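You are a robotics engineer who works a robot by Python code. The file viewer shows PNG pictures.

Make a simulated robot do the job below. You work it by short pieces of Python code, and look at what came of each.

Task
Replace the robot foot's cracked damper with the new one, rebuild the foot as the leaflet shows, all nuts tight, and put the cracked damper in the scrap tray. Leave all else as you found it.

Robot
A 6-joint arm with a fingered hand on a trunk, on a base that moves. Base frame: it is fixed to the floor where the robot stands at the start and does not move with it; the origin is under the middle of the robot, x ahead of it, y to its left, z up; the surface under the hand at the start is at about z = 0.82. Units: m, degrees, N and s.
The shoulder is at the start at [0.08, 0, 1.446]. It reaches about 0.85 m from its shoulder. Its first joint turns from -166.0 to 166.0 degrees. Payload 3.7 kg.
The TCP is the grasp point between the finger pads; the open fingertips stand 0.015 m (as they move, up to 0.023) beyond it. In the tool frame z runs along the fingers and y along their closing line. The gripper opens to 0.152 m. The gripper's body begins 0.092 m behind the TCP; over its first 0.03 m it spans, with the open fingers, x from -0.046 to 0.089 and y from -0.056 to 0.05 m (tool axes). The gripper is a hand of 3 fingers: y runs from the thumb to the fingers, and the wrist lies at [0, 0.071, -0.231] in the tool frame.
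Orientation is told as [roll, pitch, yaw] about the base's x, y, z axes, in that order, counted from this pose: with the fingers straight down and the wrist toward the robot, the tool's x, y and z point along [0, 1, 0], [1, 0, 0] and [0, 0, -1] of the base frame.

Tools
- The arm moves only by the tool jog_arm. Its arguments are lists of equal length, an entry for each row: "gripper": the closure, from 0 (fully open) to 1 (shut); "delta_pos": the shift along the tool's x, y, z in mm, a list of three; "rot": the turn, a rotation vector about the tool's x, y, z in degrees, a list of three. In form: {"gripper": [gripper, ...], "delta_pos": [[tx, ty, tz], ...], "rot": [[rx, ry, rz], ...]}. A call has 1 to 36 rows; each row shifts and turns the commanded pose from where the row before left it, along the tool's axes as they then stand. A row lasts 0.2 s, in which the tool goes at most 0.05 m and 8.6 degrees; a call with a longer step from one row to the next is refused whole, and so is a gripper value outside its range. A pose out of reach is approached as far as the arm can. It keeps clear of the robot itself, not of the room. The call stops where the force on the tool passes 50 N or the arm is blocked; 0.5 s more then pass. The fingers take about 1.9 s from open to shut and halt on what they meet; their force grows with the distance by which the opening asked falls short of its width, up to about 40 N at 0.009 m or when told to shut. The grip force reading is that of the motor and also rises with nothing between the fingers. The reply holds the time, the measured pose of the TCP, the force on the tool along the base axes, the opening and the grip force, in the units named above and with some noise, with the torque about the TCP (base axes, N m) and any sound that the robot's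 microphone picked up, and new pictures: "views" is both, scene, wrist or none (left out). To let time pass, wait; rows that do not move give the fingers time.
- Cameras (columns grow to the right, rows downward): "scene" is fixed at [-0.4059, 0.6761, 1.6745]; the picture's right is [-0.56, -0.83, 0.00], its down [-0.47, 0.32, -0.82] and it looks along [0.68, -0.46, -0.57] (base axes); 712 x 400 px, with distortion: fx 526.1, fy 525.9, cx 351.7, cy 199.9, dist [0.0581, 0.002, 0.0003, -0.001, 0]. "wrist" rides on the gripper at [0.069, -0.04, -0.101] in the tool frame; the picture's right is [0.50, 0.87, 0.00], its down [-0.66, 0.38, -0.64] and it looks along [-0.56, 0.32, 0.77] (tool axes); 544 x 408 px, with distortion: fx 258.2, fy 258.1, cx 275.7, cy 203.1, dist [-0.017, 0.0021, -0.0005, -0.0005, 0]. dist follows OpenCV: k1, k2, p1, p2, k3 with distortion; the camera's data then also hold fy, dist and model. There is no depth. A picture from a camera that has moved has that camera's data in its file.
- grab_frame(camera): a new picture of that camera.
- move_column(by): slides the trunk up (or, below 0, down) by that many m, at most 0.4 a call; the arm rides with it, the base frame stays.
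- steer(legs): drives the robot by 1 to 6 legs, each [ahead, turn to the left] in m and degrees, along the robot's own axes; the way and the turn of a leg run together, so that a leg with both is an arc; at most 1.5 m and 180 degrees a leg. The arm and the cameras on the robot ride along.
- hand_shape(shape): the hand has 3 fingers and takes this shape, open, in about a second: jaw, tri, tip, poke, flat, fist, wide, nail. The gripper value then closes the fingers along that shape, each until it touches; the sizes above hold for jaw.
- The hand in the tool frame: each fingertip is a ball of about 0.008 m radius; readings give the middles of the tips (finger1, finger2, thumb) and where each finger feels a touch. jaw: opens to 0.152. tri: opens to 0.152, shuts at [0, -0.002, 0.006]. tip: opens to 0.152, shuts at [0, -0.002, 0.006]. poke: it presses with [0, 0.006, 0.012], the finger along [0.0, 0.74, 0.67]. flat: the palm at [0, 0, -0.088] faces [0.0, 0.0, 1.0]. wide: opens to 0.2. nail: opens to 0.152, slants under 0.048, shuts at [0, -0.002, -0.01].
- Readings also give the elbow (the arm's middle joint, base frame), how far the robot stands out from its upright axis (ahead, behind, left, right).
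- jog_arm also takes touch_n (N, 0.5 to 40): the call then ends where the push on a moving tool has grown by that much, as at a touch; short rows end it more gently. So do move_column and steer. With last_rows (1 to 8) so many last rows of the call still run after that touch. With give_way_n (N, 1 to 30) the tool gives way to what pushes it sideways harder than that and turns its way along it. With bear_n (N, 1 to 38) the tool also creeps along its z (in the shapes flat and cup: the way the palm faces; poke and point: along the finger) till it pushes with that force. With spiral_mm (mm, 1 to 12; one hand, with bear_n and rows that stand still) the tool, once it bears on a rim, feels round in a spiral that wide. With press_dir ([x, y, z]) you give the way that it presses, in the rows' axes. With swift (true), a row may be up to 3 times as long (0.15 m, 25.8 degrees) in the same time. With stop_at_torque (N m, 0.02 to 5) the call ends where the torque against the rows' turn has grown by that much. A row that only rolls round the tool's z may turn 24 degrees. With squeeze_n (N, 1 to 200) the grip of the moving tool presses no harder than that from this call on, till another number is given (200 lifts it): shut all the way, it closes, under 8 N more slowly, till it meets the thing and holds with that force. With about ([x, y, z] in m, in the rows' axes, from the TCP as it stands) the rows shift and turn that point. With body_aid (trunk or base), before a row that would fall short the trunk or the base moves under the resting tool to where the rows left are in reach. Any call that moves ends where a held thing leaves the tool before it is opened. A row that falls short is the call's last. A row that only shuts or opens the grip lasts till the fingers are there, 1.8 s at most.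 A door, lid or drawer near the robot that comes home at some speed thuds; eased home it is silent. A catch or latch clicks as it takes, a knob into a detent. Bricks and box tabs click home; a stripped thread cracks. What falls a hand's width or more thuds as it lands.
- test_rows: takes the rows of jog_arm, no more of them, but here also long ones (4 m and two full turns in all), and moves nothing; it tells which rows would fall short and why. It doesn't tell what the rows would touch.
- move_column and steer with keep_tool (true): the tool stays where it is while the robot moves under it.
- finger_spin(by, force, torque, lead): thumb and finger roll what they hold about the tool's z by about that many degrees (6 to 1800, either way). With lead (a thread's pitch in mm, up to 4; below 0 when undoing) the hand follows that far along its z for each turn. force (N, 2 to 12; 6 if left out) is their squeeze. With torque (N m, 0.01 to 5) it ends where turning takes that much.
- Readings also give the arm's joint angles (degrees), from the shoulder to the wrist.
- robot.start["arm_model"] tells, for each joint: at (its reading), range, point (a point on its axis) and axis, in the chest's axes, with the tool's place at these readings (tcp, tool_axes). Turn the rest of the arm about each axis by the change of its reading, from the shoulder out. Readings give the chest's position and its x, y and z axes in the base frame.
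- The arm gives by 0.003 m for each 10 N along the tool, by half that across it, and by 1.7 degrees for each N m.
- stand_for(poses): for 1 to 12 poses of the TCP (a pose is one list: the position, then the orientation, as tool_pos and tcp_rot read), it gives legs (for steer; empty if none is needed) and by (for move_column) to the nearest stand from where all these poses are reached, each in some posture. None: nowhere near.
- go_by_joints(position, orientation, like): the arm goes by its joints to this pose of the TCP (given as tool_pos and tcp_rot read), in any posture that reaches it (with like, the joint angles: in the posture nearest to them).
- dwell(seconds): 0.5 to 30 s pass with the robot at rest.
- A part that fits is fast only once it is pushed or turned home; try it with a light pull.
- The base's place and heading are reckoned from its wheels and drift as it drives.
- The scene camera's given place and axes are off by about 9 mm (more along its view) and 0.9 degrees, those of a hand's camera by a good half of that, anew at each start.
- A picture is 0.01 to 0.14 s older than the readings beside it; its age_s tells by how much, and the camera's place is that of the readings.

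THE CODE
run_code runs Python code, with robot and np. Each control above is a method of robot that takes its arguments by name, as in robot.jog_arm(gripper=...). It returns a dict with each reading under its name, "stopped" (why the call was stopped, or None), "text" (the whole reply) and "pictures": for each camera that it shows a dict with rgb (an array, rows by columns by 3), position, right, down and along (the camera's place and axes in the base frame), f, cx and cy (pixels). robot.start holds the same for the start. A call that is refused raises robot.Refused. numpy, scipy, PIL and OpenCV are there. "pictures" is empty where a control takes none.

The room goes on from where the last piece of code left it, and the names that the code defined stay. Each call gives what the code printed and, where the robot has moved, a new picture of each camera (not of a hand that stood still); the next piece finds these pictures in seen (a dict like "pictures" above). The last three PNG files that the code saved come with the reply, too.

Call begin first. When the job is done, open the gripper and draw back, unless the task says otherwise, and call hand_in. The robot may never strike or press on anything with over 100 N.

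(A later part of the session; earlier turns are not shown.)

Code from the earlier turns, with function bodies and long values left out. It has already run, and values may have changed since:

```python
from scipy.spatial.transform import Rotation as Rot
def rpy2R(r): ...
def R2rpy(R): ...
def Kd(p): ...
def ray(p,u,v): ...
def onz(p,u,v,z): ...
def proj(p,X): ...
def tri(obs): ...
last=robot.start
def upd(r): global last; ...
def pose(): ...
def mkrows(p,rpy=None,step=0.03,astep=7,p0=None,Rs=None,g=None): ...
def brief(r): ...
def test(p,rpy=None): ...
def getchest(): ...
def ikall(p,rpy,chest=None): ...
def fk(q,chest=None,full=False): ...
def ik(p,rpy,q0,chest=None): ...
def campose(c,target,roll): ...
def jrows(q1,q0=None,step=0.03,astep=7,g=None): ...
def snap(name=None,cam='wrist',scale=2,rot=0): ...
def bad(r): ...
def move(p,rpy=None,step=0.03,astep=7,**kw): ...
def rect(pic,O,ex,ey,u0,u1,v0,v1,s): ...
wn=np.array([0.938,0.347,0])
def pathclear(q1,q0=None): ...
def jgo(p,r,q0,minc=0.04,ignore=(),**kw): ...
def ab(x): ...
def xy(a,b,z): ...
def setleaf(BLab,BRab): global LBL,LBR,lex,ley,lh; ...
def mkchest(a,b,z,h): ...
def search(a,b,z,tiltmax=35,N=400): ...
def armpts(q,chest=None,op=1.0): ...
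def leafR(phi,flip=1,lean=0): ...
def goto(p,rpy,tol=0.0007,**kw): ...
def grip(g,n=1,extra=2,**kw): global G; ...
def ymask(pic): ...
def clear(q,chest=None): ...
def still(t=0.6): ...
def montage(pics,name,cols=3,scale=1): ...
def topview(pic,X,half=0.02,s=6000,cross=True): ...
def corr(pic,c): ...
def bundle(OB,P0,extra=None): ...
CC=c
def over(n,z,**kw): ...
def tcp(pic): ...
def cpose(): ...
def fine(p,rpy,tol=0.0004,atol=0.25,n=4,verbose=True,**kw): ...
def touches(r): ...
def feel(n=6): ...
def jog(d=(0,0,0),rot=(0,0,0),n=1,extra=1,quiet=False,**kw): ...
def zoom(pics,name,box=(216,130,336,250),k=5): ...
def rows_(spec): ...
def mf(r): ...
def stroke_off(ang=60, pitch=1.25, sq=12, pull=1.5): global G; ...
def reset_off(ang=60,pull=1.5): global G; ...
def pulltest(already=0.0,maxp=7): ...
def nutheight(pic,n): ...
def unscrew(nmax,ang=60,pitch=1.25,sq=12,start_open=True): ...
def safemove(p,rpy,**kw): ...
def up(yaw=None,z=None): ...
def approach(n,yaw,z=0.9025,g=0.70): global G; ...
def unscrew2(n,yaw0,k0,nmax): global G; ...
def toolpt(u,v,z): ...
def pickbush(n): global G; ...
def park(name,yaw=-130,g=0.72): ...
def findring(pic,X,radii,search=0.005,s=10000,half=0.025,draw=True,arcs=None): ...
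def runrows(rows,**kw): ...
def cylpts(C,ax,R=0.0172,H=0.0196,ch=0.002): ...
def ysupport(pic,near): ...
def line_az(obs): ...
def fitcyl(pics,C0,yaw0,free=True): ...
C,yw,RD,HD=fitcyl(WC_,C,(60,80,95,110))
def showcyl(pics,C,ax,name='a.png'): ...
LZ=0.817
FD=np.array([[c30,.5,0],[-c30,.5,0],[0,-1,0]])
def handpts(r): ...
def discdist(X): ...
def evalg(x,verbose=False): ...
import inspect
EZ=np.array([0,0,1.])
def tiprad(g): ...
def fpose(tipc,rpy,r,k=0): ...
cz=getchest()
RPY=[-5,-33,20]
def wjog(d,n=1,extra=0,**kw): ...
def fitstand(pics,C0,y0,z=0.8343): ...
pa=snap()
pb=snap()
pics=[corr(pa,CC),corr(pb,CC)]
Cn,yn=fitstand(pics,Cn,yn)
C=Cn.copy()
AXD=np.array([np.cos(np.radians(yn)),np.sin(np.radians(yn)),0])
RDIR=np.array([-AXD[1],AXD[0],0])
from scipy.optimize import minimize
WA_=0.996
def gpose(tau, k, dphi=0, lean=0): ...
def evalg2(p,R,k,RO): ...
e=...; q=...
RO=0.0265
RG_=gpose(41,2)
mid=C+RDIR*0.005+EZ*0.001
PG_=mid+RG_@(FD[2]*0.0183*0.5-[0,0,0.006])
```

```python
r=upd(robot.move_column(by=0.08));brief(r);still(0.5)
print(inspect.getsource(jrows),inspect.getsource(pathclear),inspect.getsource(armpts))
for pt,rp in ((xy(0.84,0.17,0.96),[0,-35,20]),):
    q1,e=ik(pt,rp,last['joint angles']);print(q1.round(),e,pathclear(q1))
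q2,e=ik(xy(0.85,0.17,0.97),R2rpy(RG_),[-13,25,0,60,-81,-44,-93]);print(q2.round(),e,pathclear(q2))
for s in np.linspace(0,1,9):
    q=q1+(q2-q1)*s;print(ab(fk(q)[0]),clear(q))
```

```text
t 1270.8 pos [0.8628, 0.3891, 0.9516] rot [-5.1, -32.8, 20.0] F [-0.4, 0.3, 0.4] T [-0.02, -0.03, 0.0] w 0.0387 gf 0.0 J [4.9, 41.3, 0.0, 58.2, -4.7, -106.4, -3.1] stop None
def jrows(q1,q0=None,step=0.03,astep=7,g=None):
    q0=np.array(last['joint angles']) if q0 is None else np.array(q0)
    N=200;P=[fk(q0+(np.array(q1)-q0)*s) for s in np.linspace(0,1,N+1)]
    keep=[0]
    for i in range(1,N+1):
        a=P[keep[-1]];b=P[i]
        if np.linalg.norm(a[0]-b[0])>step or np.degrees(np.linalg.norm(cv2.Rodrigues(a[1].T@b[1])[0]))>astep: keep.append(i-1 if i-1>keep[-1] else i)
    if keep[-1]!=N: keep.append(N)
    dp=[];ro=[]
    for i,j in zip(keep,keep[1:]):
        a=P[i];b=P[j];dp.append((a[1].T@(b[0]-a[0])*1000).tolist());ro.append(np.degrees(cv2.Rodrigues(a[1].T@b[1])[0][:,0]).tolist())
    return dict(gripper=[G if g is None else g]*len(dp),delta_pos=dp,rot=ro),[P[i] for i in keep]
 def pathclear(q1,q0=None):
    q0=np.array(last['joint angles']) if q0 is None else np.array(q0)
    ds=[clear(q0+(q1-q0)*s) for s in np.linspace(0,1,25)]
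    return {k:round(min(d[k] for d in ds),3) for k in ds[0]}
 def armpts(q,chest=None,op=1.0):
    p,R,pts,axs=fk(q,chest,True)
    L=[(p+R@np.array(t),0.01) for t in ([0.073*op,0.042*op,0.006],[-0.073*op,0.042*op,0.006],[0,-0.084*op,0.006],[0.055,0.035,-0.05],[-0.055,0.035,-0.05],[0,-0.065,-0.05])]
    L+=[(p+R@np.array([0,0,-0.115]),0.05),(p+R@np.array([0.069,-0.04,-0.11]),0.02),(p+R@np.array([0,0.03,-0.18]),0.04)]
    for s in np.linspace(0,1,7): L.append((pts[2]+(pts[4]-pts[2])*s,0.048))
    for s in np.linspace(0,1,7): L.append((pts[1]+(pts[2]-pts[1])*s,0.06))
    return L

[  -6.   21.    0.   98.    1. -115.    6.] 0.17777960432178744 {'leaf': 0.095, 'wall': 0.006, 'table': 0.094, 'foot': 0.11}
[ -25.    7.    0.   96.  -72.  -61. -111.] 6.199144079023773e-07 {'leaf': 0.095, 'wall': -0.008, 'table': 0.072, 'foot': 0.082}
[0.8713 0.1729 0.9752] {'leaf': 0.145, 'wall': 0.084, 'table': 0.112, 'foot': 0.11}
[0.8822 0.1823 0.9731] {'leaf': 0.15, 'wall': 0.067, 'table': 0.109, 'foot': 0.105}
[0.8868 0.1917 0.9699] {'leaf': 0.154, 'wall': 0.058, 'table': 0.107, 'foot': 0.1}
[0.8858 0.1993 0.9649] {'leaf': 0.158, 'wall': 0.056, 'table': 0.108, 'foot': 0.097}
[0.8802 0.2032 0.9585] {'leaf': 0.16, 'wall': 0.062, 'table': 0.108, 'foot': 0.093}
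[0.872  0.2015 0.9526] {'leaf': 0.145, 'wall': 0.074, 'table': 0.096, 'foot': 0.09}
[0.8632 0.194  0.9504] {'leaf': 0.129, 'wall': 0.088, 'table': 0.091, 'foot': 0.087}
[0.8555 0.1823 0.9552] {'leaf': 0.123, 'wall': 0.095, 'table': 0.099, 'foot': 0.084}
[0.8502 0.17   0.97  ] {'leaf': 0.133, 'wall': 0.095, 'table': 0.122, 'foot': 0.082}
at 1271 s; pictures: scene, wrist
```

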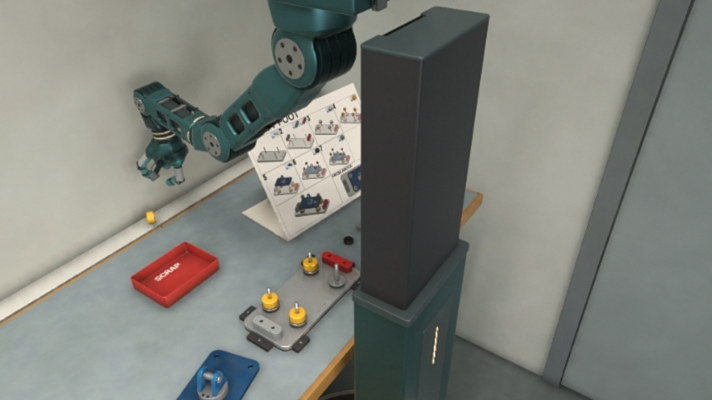

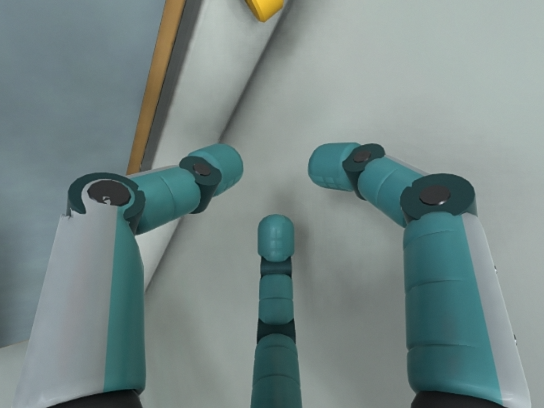

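```python
q1=np.array([-6,22,0,92,1,-110,6.]);print(ab(fk(q1)[0]),pathclear(q1))
rows,P=jrows(q1);print(robot.test_rows(**rows)['text'][:60]);r=runrows(rows)
r=jgo(xy(0.85,0.17,0.97),R2rpy(RG_),q2,minc=0.03)
```

```text
[0.8876 0.1785 0.9618] {'leaf': 0.095, 'wall': 0.006, 'table': 0.091, 'foot': 0.116}
every row is in reach
fingertips at the last pose, as now be
t 1272.8 pos [0.7674, 0.4743, 0.9637] rot [1.7, -43.4, 19.0] F [-0.2, 0.5, 0.6] T [-0.01, 0.02, 0.0] w 0.0387 gf 0.1 J [-6.0, 21.8, 0.0, 92.5, 0.9, -110.7, 6.1] stop None
   >> joints allow a turn about the tool's z of: [160.0, -170.0]
q [ -26.    7.    0.   96.  -72.  -61. -111.] {'leaf': 0.125, 'wall': 0.048, 'table': 0.086, 'foot': 0.082}
t 1278.2 pos [0.7386, 0.458, 0.9703] rot [-0.3, 41.5, 168.5] F [0.0, 0.2, 0.0] T [0.03, -0.01, 0.03] w 0.0387 gf 0.0 J [-25.5, 7.5, 0.0, 95.3, -72.2, -60.1, -109.8] stop None
   >> joints allow a turn about the tool's z of: [90.0, -40.0]
at 1278 s; pictures: scene, wrist
```

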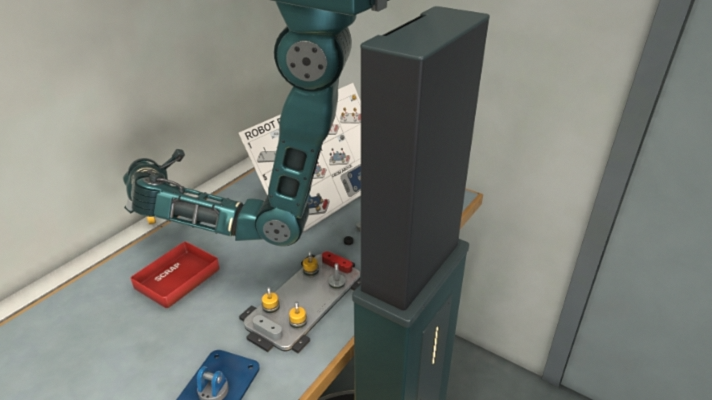

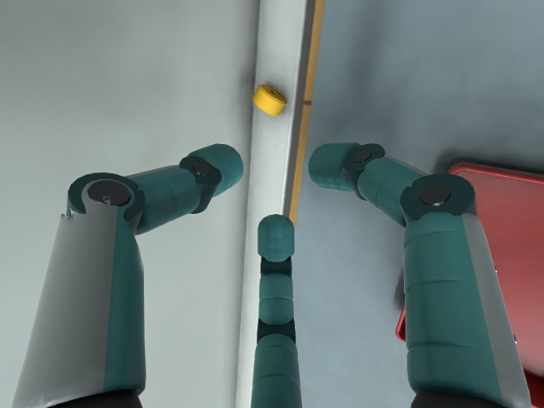

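```python
GR=R2rpy(RG_);APP=np.sin(np.radians(25))*RDIR+np.cos(np.radians(25))*EZ
for d in (0,0.04):
    q,e=ik(PG_+APP*d,GR,last['joint angles']);print(q.round(),e,clear(q))
assert e<1e-3
G=0.755
r=safemove(PG_+APP*0.075,GR,step=0.02);still(0.5);pa=snap()
r=safemove(PG_+APP*0.04,GR,step=0.01);still(0.5);pb=snap()
pics=[corr(pa,CC),corr(pb,CC)]
C2,y2,R2_,H2_=fitcyl(pics,Cn,[yn]);Cn,yn=fitstand(pics,Cn,yn)
showcyl(pics,C2,np.array([np.cos(np.radians(y2)),np.sin(np.radians(y2)),0]))
```

```text
[ -13.   39.    0.   13. -114.  -49.  -47.] 0.008761508231697746 {'leaf': 0.176, 'wall': -0.014, 'table': -0.001, 'foot': 0.193}
[-15.  25.   0.  50. -92. -46. -78.] 2.73181962633419e-05 {'leaf': 0.169, 'wall': -0.002, 'table': 0.034, 'foot': 0.126}
t 1279.9 pos [0.8301, 0.4516, 0.9129] rot [0.1, 40.7, 168.6] F [0.5, 0.4, 0.6] T [0.04, 0.0, -0.02] w 0.0387 gf 0.0 J [-15.7, 20.4, 0.0, 64.8, -81.6, -46.9, -92.3] stop None
   >> joints allow a turn about the tool's z of: [300.0, -30.0]
t 1281.7 pos [0.8411, 0.4491, 0.8826] rot [0.0, 40.6, 168.1] F [-0.1, 0.5, -1.1] T [0.01, 0.0, -0.01] w 0.0387 gf 0.0 J [-14.7, 24.5, 0.0, 51.1, -91.0, -45.7, -78.9] stop None
   >> joints allow a turn about the tool's z of: [50.0, -30.0]
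78.41777797046328 [0.9714 0.1256 0.8204] 44.046623168042345 [0.0169 0.0174] 2.120156467366768
[0.9639 0.123  0.8343] 72.0 2.18
at 1282 s; pictures: scene, wrist, a.png
```

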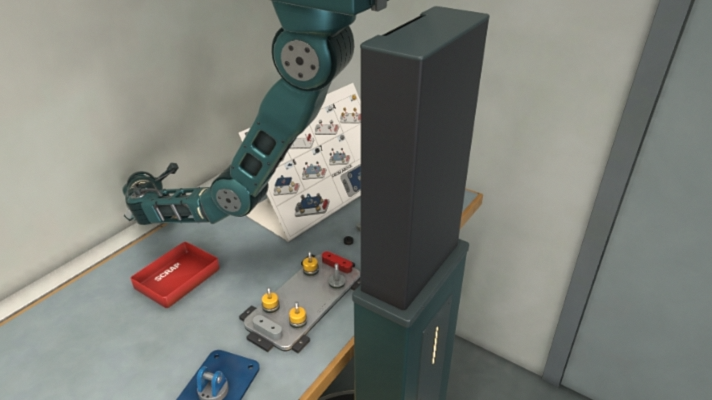

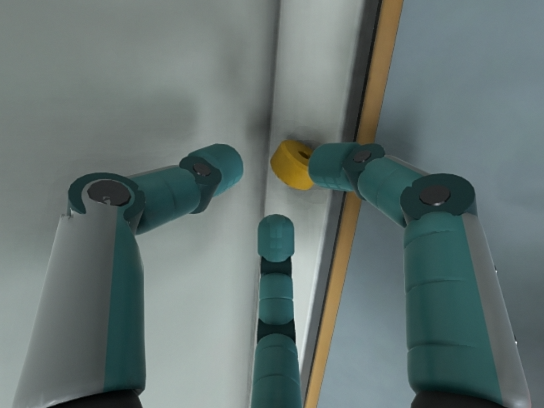

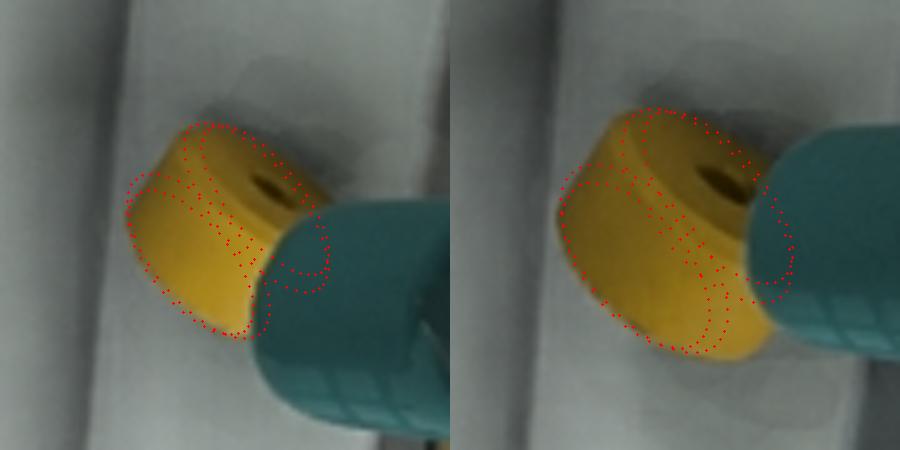

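```python
r=upd(robot.move_column(by=-0.06,keep_tool=True));brief(r);still(0.6);pc=snap()
q,e=ik(PG_,GR,last['joint angles']);print(q.round(),e,clear(q),last['chest position'])
showcyl([corr(p,CC) for p in (pa,pb,pc)],C,AXD)
```

```text
t 1283.8 pos [0.8415, 0.4491, 0.8828] rot [0.3, 41.2, 168.4] F [0.1, 1.1, 0.0] T [-0.02, -0.01, 0.0] w 0.0387 gf 0.1 J [-14.8, 21.2, 0.0, 69.2, -77.6, -47.3, -99.0] stop None
[-13.  26.   0.  53. -88. -44. -84.] 2.3614984758029364e-05 {'leaf': 0.167, 'wall': -0.016, 'table': -0.002, 'foot': 0.076} [0.2217, 0.2264, 1.3489]
at 1284 s; pictures: scene, wrist, a.png
```

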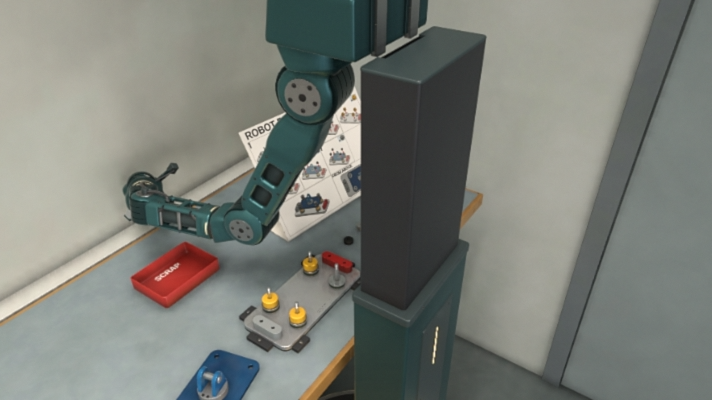

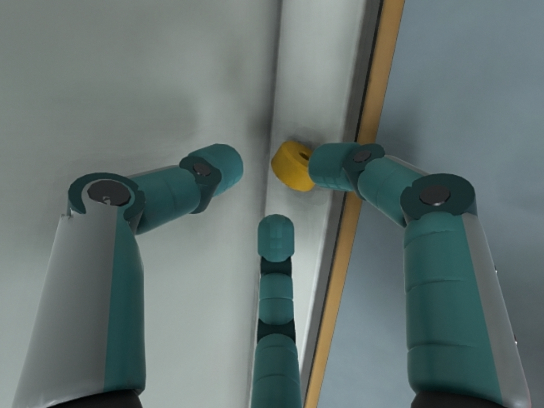

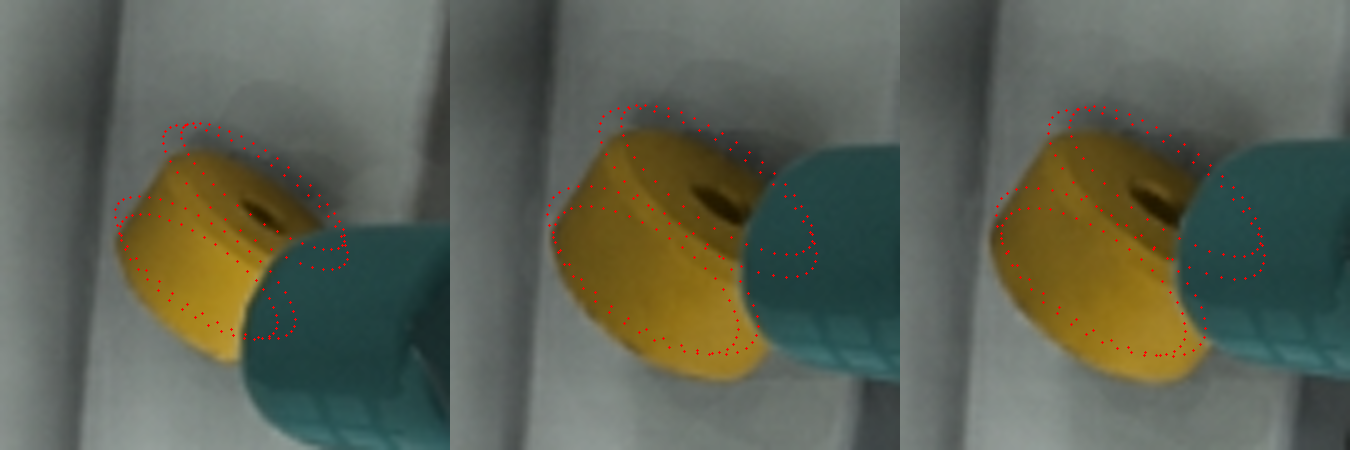

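```python
C=xy(0.9627,0.1231,0.8343)
mid=C+RDIR*0.005+EZ*0.001
PG_=mid+RG_@(FD[2]*0.0183*0.5-[0,0,0.006])
r=fine(PG_+APP*0.022,GR,n=2,touch_n=2);p0=snap()
if not bad(r):
    r=fine(PG_+APP*0.010,GR,n=2,touch_n=2)
p1=snap();print(touches(r),last['fingertips'])
showcyl([corr(p,CC) for p in (pc,p0,p1)],C,AXD)
```

```text
fine 1 err mm [-1.15  0.42  2.16] [-0.43  0.   -0.16] read [ 0.1 -0.9 -1.3] F [-0.6, 0.4, 0.5]
fine 1 err mm [-0.56 -0.76 -0.8 ] [-0.18 -0.18 -0.04] read [-0.   1.4 -0.4] F [-0.1, -0.2, -0.4]
[None, None, None] [[0.0228, 0.0142, 0.006], [-0.0233, 0.0132, 0.0061], [0.0002, -0.0268, 0.0062]]
at 1288 s; pictures: scene, wrist, a.png
```

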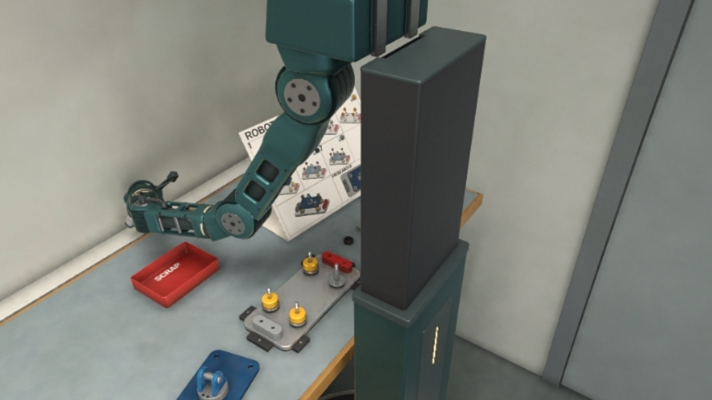

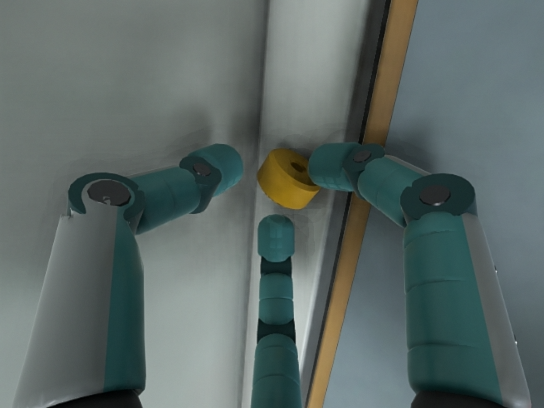

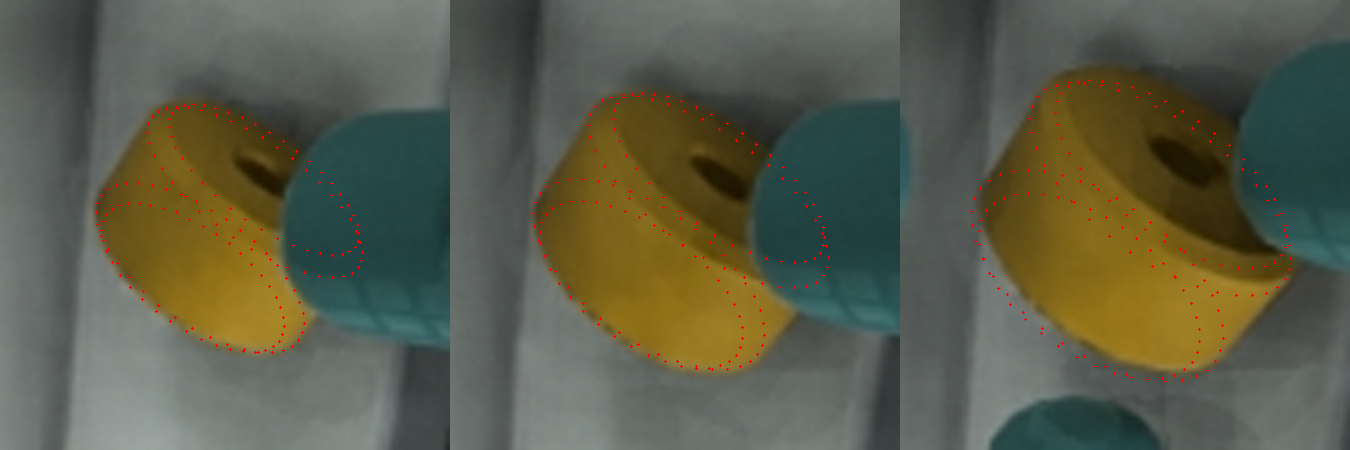

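```python
r=fine(PG_,GR,n=1,touch_n=2);p0=snap();print(touches(r),last['fingertips'],r['stopped'])
r=grip(1.0,n=4,extra=3,squeeze_n=6);p1=snap();print(touches(r),last['fingertips'])
r=still(0.5);print(r['mean force'])
showcyl([corr(p,CC) for p in (p0,p1)],C,AXD)
```

```text
fine 0 err mm [-0.59  2.35  1.46] [-0.3  -0.04 -0.06] read [ 0.1 -0.6 -0.4] F [-0.2, -0.2, -0.5]
[None, None, None] [[0.0228, 0.0142, 0.006], [-0.0233, 0.0132, 0.0061], [0.0002, -0.0268, 0.0062]] None
t 1291.3 pos [0.8575, 0.452, 0.8472] rot [-0.2, 41.1, 168.3] F [-0.4, 0.0, 0.4] T [0.02, -0.01, -0.01] w 0.0226 gf 5.9 J [-13.7, 26.1, 0.0, 53.0, -88.2, -44.4, -83.4] stop None
   >> mean force: [-0.14, -0.09, 0.09]
   >> touch: [[0.0103, 0.0092, 0.0041], [-0.0078, 0.0081, 0.0047], [0.0002, -0.0104, 0.0071]]
   >> joints allow a turn about the tool's z of: [60.0, -30.0]
[[0.0103, 0.0092, 0.0041], [-0.0078, 0.0081, 0.0047], [0.0002, -0.0104, 0.0071]] [[0.0165, 0.0092, 0.005], [-0.0137, 0.0079, 0.0055], [-0.0004, -0.0157, 0.0051]]
[-0.46, 0.03, 0.79]
at 1292 s; pictures: scene, wrist, a.png
```

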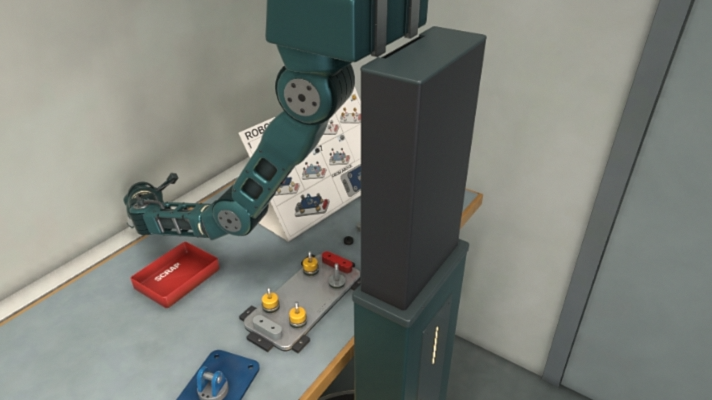

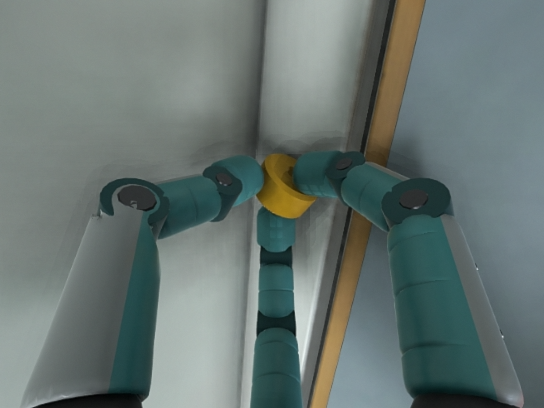

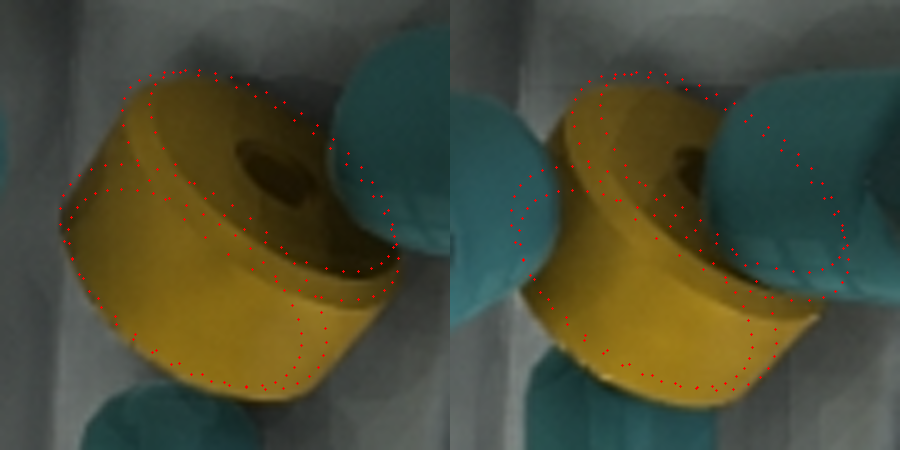

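```python
r=grip(1.0,n=1,extra=2,squeeze_n=9);p0=snap()
r=wjog(np.array([0,0,0.015])+RDIR*0.004,n=8,extra=1);p1=snap();print(touches(r),last['fingertips'])
r=still(2.0);p2=snap();print(touches(r),last['fingertips'],r['mean force'])
zoom([p0,p1,p2],'a.png',box=(226,130,346,250),k=4)
```

```text
t 1292.7 pos [0.8576, 0.4519, 0.847] rot [-0.2, 41.1, 168.4] F [0.2, 0.4, 0.4] T [-0.05, 0.03, -0.04] w 0.023 gf 9.3 J [-13.7, 26.1, 0.0, 52.9, -88.2, -44.4, -83.4] stop None
   >> mean force: [-0.08, -0.07, 0.59]
   >> touch: [[0.0092, 0.0089, 0.005], [-0.0082, 0.0075, 0.0052], [0.0002, -0.0102, 0.0056]]
   >> joints allow a turn about the tool's z of: [60.0, -30.0]
t 1295.0 pos [0.8565, 0.452, 0.8616] rot [0.0, 41.3, 168.1] F [0.1, 0.7, -0.9] T [-0.03, 0.0, 0.0] w 0.0226 gf 8.6 J [-14.1, 24.9, 0.0, 58.2, -84.4, -45.5, -88.9] stop None
   >> touch: [[0.0103, 0.0095, 0.0052], [-0.008, 0.0084, 0.0047], [0.0007, -0.0098, 0.0058]]
   >> joints allow a turn about the tool's z of: [300.0, -30.0]
[[0.0103, 0.0095, 0.0052], [-0.008, 0.0084, 0.0047], [0.0007, -0.0098, 0.0058]] [[0.0165, 0.0092, 0.005], [-0.0137, 0.0079, 0.0055], [-0.0006, -0.0158, 0.0051]]
[[0.0103, 0.0092, 0.0049], [-0.0078, 0.0082, 0.0052], [0.0004, -0.0101, 0.0062]] [[0.0165, 0.0092, 0.005], [-0.0137, 0.0079, 0.0055], [-0.0006, -0.0158, 0.0051]] [0.01, 0.02, -0.34]
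at 1297 s; pictures: scene, wrist, a.png
```

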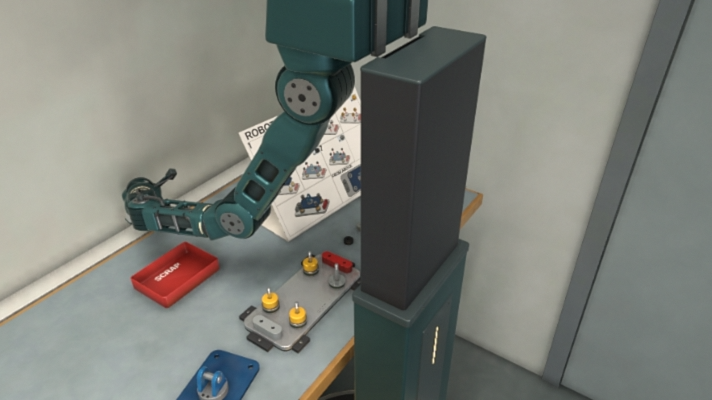

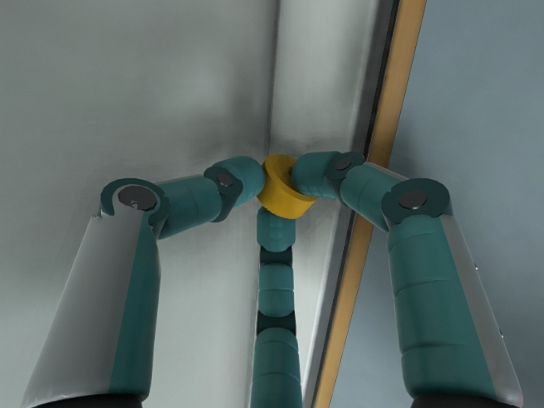

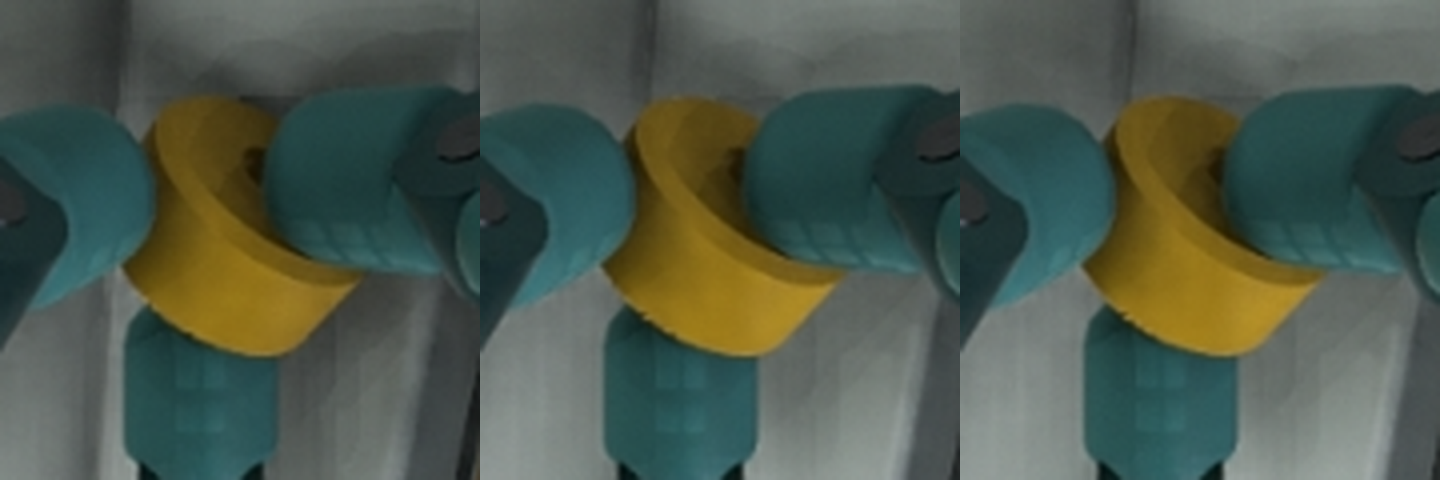

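```python
pt=xy(0.87,0.115,0.875)
q,e=ik(pt,GR,last['joint angles']);print(q.round(),e,pathclear(q),ab(fk(q,None,True)[2][2]))
r=safemove(pt,GR,step=0.008);p1=snap();print(touches(r),last['fingertips'])
r=upd(robot.move_column(by=0.045,keep_tool=True));brief(r)
print(ab(np.array(last['elbow'])),clear(np.array(last['joint angles'])))
c0=getchest()
for d in (0.05,0.1,0.15,0.2,0.25,0.29): print(d,clear(np.array(last['joint angles']),(c0[0]-d*wn,c0[1])))
```

```text
[ -15.    7.    0.   88.  -73.  -49. -105.] 5.134943364838257e-06 {'leaf': 0.11, 'wall': -0.014, 'table': 0.013, 'foot': 0.025} [0.4417 0.155  1.0148]
t 1299.9 pos [0.7736, 0.4108, 0.8768] rot [0.1, 41.1, 168.5] F [0.1, -0.4, 0.4] T [-0.02, 0.02, 0.0] w 0.0225 gf 8.4 J [-15.8, 6.8, 0.0, 88.3, -73.7, -48.9, -104.7] stop None
   >> touch: [[0.0094, 0.009, 0.004], [-0.0076, 0.0084, 0.0048], [0.0007, -0.0102, 0.0059]]
   >> joints allow a turn about the tool's z of: [310.0, -40.0]
[[0.0094, 0.009, 0.004], [-0.0076, 0.0084, 0.0048], [0.0007, -0.0102, 0.0059]] [[0.0165, 0.0092, 0.005], [-0.0137, 0.0079, 0.0055], [-0.0006, -0.0158, 0.0051]]
t 1301.3 pos [0.7728, 0.4088, 0.8752] rot [0.1, 41.1, 168.5] F [-0.1, 0.0, -0.3] T [0.0, 0.01, 0.0] w 0.0218 gf 8.5 J [-15.8, 7.8, 0.0, 77.2, -82.6, -46.8, -91.4] stop None
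   >> touch: [[0.0098, 0.009, 0.0047], [-0.0081, 0.008, 0.0051], [-0.0002, -0.0109, 0.0061]]
[0.443  0.1532 1.058 ] {'leaf': 0.109, 'wall': 0.077, 'table': 0.027, 'foot': 0.068}
0.05 {'leaf': 0.082, 'wall': 0.127, 'table': 0.027, 'foot': 0.057}
0.1 {'leaf': 0.069, 'wall': 0.177, 'table': 0.027, 'foot': 0.045}
0.15 {'leaf': 0.077, 'wall': 0.228, 'table': 0.027, 'foot': 0.035}
0.2 {'leaf': 0.084, 'wall': 0.278, 'table': 0.027, 'foot': 0.025}
0.25 {'leaf': 0.085, 'wall': 0.328, 'table': 0.027, 'foot': 0.018}
0.29 {'leaf': 0.094, 'wall': 0.368, 'table': 0.027, 'foot': -0.012}
at 1301 s; pictures: scene, wrist
```

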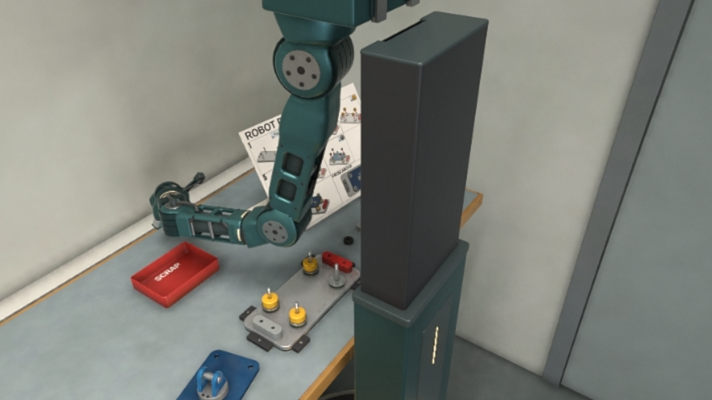

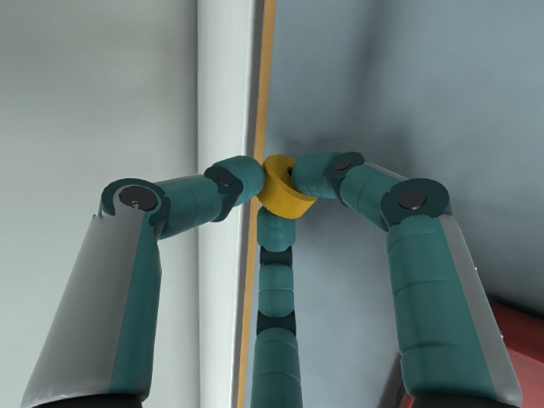

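```python
GR2=[0,8,168.4];pt=xy(0.86,0.105,0.895)
q,e=ik(pt,GR2,last['joint angles']);print(q.round(),e,pathclear(q))
c0=getchest()
for d in (0.05,0.1,0.15,0.2,0.25,0.29): print(d,clear(q,(c0[0]-d*wn,c0[1])))
r=safemove(pt,GR2,step=0.004);print(touches(r),last['fingertips'])
```

```text
[  -4.   19.    0.   85.  -28.  -65. -142.] 8.420948076955581e-07 {'leaf': 0.096, 'wall': 0.066, 'table': 0.027, 'foot': 0.068}
0.05 {'leaf': 0.07, 'wall': 0.116, 'table': 0.056, 'foot': 0.093}
0.1 {'leaf': 0.037, 'wall': 0.166, 'table': 0.056, 'foot': 0.093}
0.15 {'leaf': 0.026, 'wall': 0.216, 'table': 0.056, 'foot': 0.093}
0.2 {'leaf': 0.048, 'wall': 0.266, 'table': 0.056, 'foot': 0.093}
0.25 {'leaf': 0.072, 'wall': 0.316, 'table': 0.056, 'foot': 0.044}
0.29 {'leaf': 0.08, 'wall': 0.356, 'table': 0.056, 'foot': 0.006}
t 1303.0 pos [0.7721, 0.3998, 0.8946] rot [0.0, 7.5, 168.6] F [0.5, 0.6, -0.5] T [0.03, -0.02, -0.01] w 0.0213 gf 8.8 J [-3.9, 19.8, 0.0, 84.5, -28.0, -65.2, -142.1] stop None
   >> touch: [[0.0103, 0.0088, 0.0048], [-0.0072, 0.008, 0.0052], [0.0, -0.0101, 0.0063]]
   >> joints allow a turn about the tool's z of: [320.0, -20.0]
[[0.0103, 0.0088, 0.0048], [-0.0072, 0.008, 0.0052], [0.0, -0.0101, 0.0063]] [[0.0165, 0.0092, 0.005], [-0.0137, 0.0079, 0.0055], [-0.0006, -0.0158, 0.0051]]
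at 1303 s; pictures: scene, wrist
```

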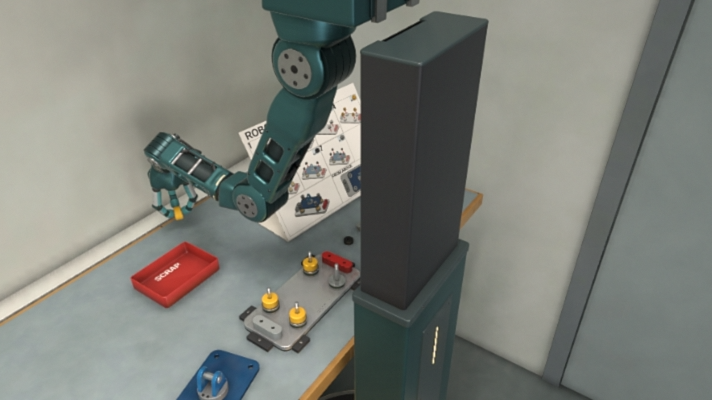

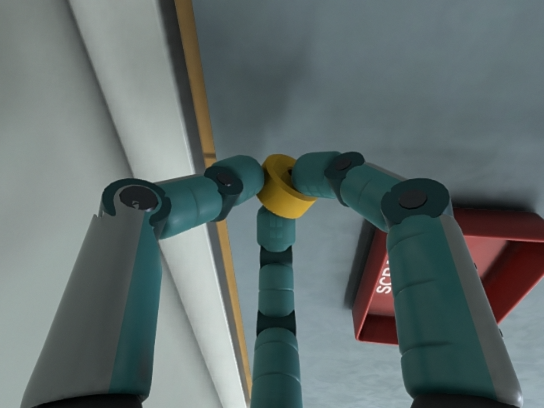

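```python
r=safemove(xy(0.86,0.15,0.895),GR2,step=0.008)
q=np.array(last['joint angles']);c0=getchest()
print([clear(q,(c0[0]-d*wn,c0[1]))['leaf'] for d in (0.05,0.1,0.15,0.2,0.25)])
r=upd(robot.steer(legs=[[-0.255,0]],touch_n=6));brief(r);r=still(1.5)
print(touches(r),last['fingertips'],ab(np.array(last['tool_pos'])),last['robot x, y, heading'])
```

```text
t 1304.7 pos [0.7542, 0.4372, 0.8959] rot [-0.1, 8.5, 168.5] F [0.5, 1.1, 0.4] T [0.0, -0.02, -0.03] w 0.0215 gf 8.7 J [-10.0, 19.5, 0.0, 84.8, -32.2, -67.5, -136.2] stop None
   >> touch: [[0.0096, 0.0089, 0.0046], [-0.0077, 0.0076, 0.0053], [-0.0001, -0.0106, 0.0058]]
   >> joints allow a turn about the tool's z of: [110.0, -20.0]
[0.097, 0.074, 0.069, 0.083, 0.111]
t 1311.2 pos [0.5068, 0.3446, 0.8973] rot [-0.2, 8.5, 168.3] F [-0.2, -0.1, -1.1] T [-0.01, -0.02, -0.02] w 0.022 gf 8.9 J [-10.0, 19.5, 0.0, 84.7, -32.2, -67.4, -136.2] stop None
   >> touch: [[0.0097, 0.0092, 0.0047], [-0.0077, 0.0083, 0.0052], [0.0, -0.01, 0.0062]]
[[0.0104, 0.0086, 0.0047], [-0.0081, 0.0073, 0.005], [-0.0002, -0.0105, 0.006]] [[0.0165, 0.0092, 0.005], [-0.0137, 0.0079, 0.0055], [-0.0006, -0.0158, 0.0051]] [0.595  0.1473 0.8972] [-0.029, 0.1398, 19.5]
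at 1313 s; pictures: scene, wrist
```

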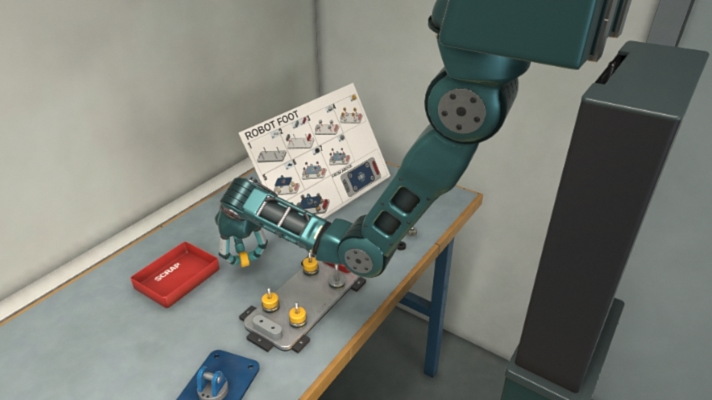

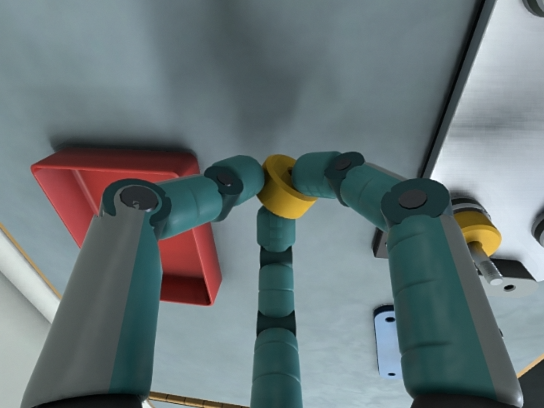

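```python
r=safemove(xy(0.575,0.125,0.858),[0,3,168.4],step=0.006)
print(clear(np.array(last['joint angles'])))
r=wjog([0,0,-0.024],n=24,touch_n=1.5);r=still(0.5);print(r['mean force'],touches(r));p0=snap()
```

```text
t 1315.0 pos [0.4969, 0.3179, 0.8574] rot [0.1, 3.3, 168.2] F [0.4, 0.1, 0.1] T [0.02, -0.04, -0.02] w 0.0218 gf 9.1 J [-5.6, 18.3, 0.0, 80.1, -27.2, -64.2, -138.8] stop None
   >> touch: [[0.0096, 0.009, 0.0052], [-0.0075, 0.0081, 0.0053], [0.0, -0.0106, 0.0052]]
   >> joints allow a turn about the tool's z of: [120.0, -20.0]
{'leaf': 0.089, 'wall': 0.346, 'table': 0.019, 'foot': 0.012}
t 1317.2 pos [0.4961, 0.3173, 0.8498] rot [0.1, 3.2, 168.2] F [-0.6, 0.0, 0.2] T [0.0, 0.03, -0.01] w 0.0217 gf 8.7 J [-5.5, 18.1, 0.0, 79.1, -27.4, -63.1, -138.3] stop stopped in row 8: the force on the tool changed by as much as was asked; the commanded pose now lies on the row's line, as far along as the tool got
   >> touch: [[0.01, 0.0089, 0.0053], [-0.0086, 0.0077, 0.0045], [-0.0001, -0.0099, 0.0062]]
   >> joints allow a turn about the tool's z of: [110.0, -20.0]
   >> stopped in row 8: the force on the tool changed by as much as was asked; the commanded pose now lies on the row's line, as far along as the tool got
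[0.05, 0.39, 0.29] [[0.0102, 0.009, 0.0052], [-0.0077, 0.0087, 0.0051], [0.0005, -0.0103, 0.0065]]
at 1318 s; pictures: scene, wrist
```

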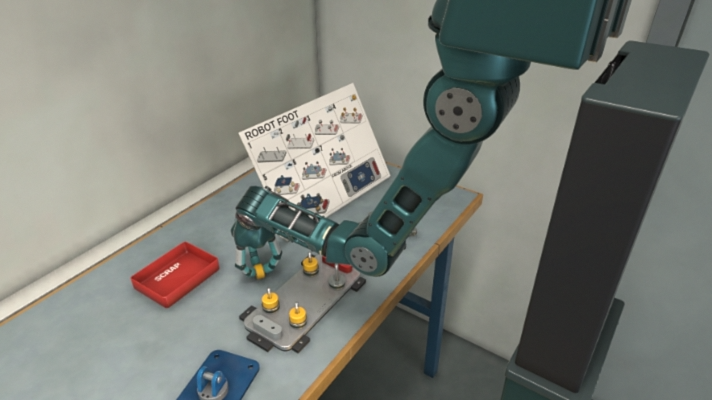

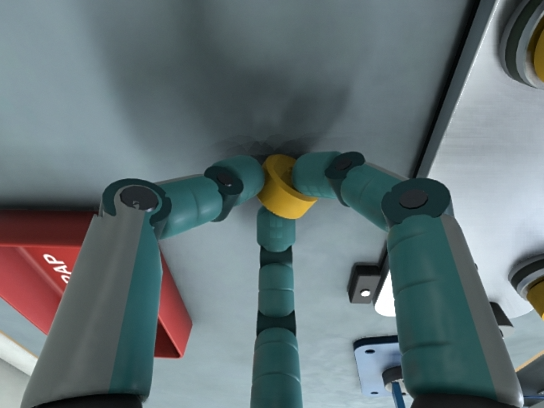

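```python
r=wjog([0,0,-0.014],n=18,touch_n=2.5);r=still(0.5);print(r['mean force'],touches(r),last['fingertips']);p1=snap()
zoom([p0,p1],'a.png',box=(206,110,366,250),k=4)
```

```text
t 1319.0 pos [0.4962, 0.3171, 0.8498] rot [0.1, 3.2, 168.2] F [-0.6, 0.3, 0.0] T [0.0, -0.02, 0.03] w 0.0215 gf 9.4 J [-5.5, 18.1, 0.0, 79.0, -27.4, -63.0, -138.3] stop stopped in row 4: the force on the tool changed by as much as was asked; the commanded pose now lies on the row's line, as far along as the tool got
   >> touch: [[0.0096, 0.0091, 0.0041], [-0.0079, 0.0079, 0.0047], [0.0001, -0.0094, 0.0063]]
   >> joints allow a turn about the tool's z of: [110.0, -20.0]
   >> stopped in row 4: the force on the tool changed by as much as was asked; the commanded pose now lies on the row's line, as far along as the tool got
[-0.7, -0.49, 1.16] [[0.0098, 0.0081, 0.005], [-0.0078, 0.0081, 0.0048], [0.0002, -0.0093, 0.0063]] [[0.0165, 0.0092, 0.005], [-0.0137, 0.0079, 0.0055], [0.0, -0.0162, 0.0044]]
at 1319 s; pictures: scene, wrist, a.png
```

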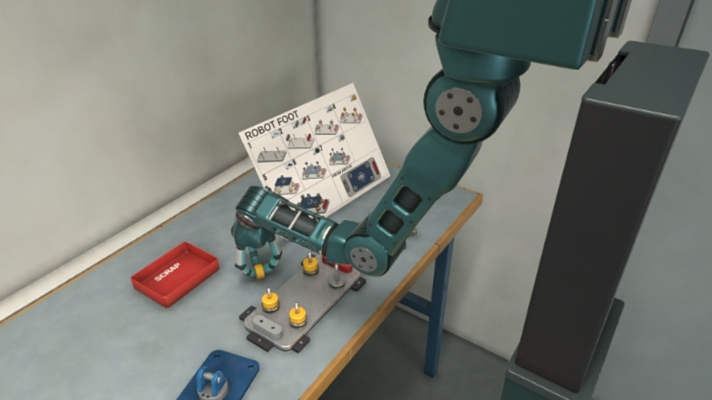

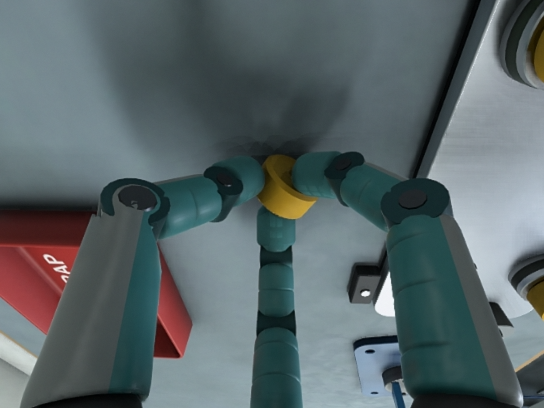

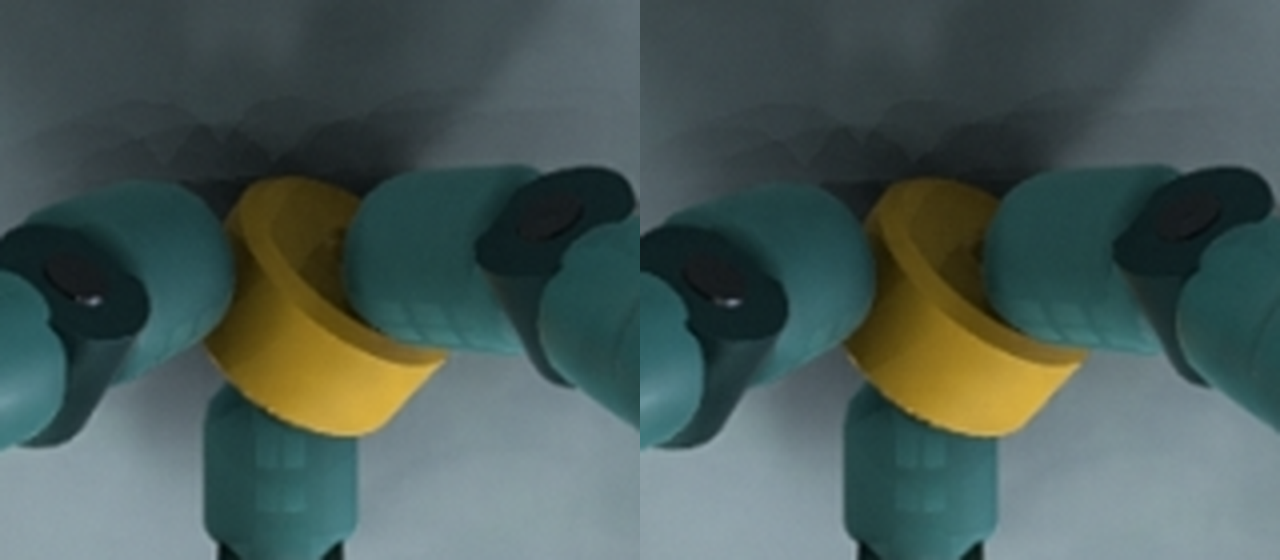

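```python
G=0.87
r=grip(0.8,n=5,extra=2);p0=snap();print(touches(r),last['fingertips'])
r=grip(0.72,n=3,extra=2);p1=snap();still(1.0);p2=snap()
zoom([p0,p1,p2],'a.png',box=(206,110,366,250),k=3)
p_,R_=tcp(p2);Cn,yn=fitstand([corr(p2,CC)],p_+R_@[0.001,0.006,0.011],78,z=0.837);print(R_.T@(Cn-p_))
```

```text
t 1321.4 pos [0.4957, 0.3174, 0.8502] rot [0.1, 3.2, 168.2] F [0.1, 0.1, 0.0] T [-0.01, -0.01, 0.02] w 0.0293 gf 0.1 J [-5.4, 18.0, 0.0, 79.1, -27.4, -63.0, -138.3] stop None
   >> mean force: [-0.25, -0.06, 0.7]
   >> joints allow a turn about the tool's z of: [110.0, -20.0]
[None, None, None] [[0.0192, 0.0124, 0.0058], [-0.0198, 0.012, 0.0055], [0.0004, -0.0227, 0.0054]]
t 1322.9 pos [0.4957, 0.3174, 0.8503] rot [0.1, 3.3, 168.2] F [-0.1, -0.8, -0.6] T [-0.02, 0.01, 0.02] w 0.0422 gf 0.1 J [-5.4, 18.0, 0.0, 79.1, -27.4, -63.0, -138.3] stop None
   >> mean force: [0.01, -0.04, -0.1]
   >> joints allow a turn about the tool's z of: [110.0, -20.0]
[0.5669 0.1313 0.837 ] 76.0 0.22
[-0.0018  0.0113  0.0132]
at 1324 s; pictures: scene, wrist, a.png
```

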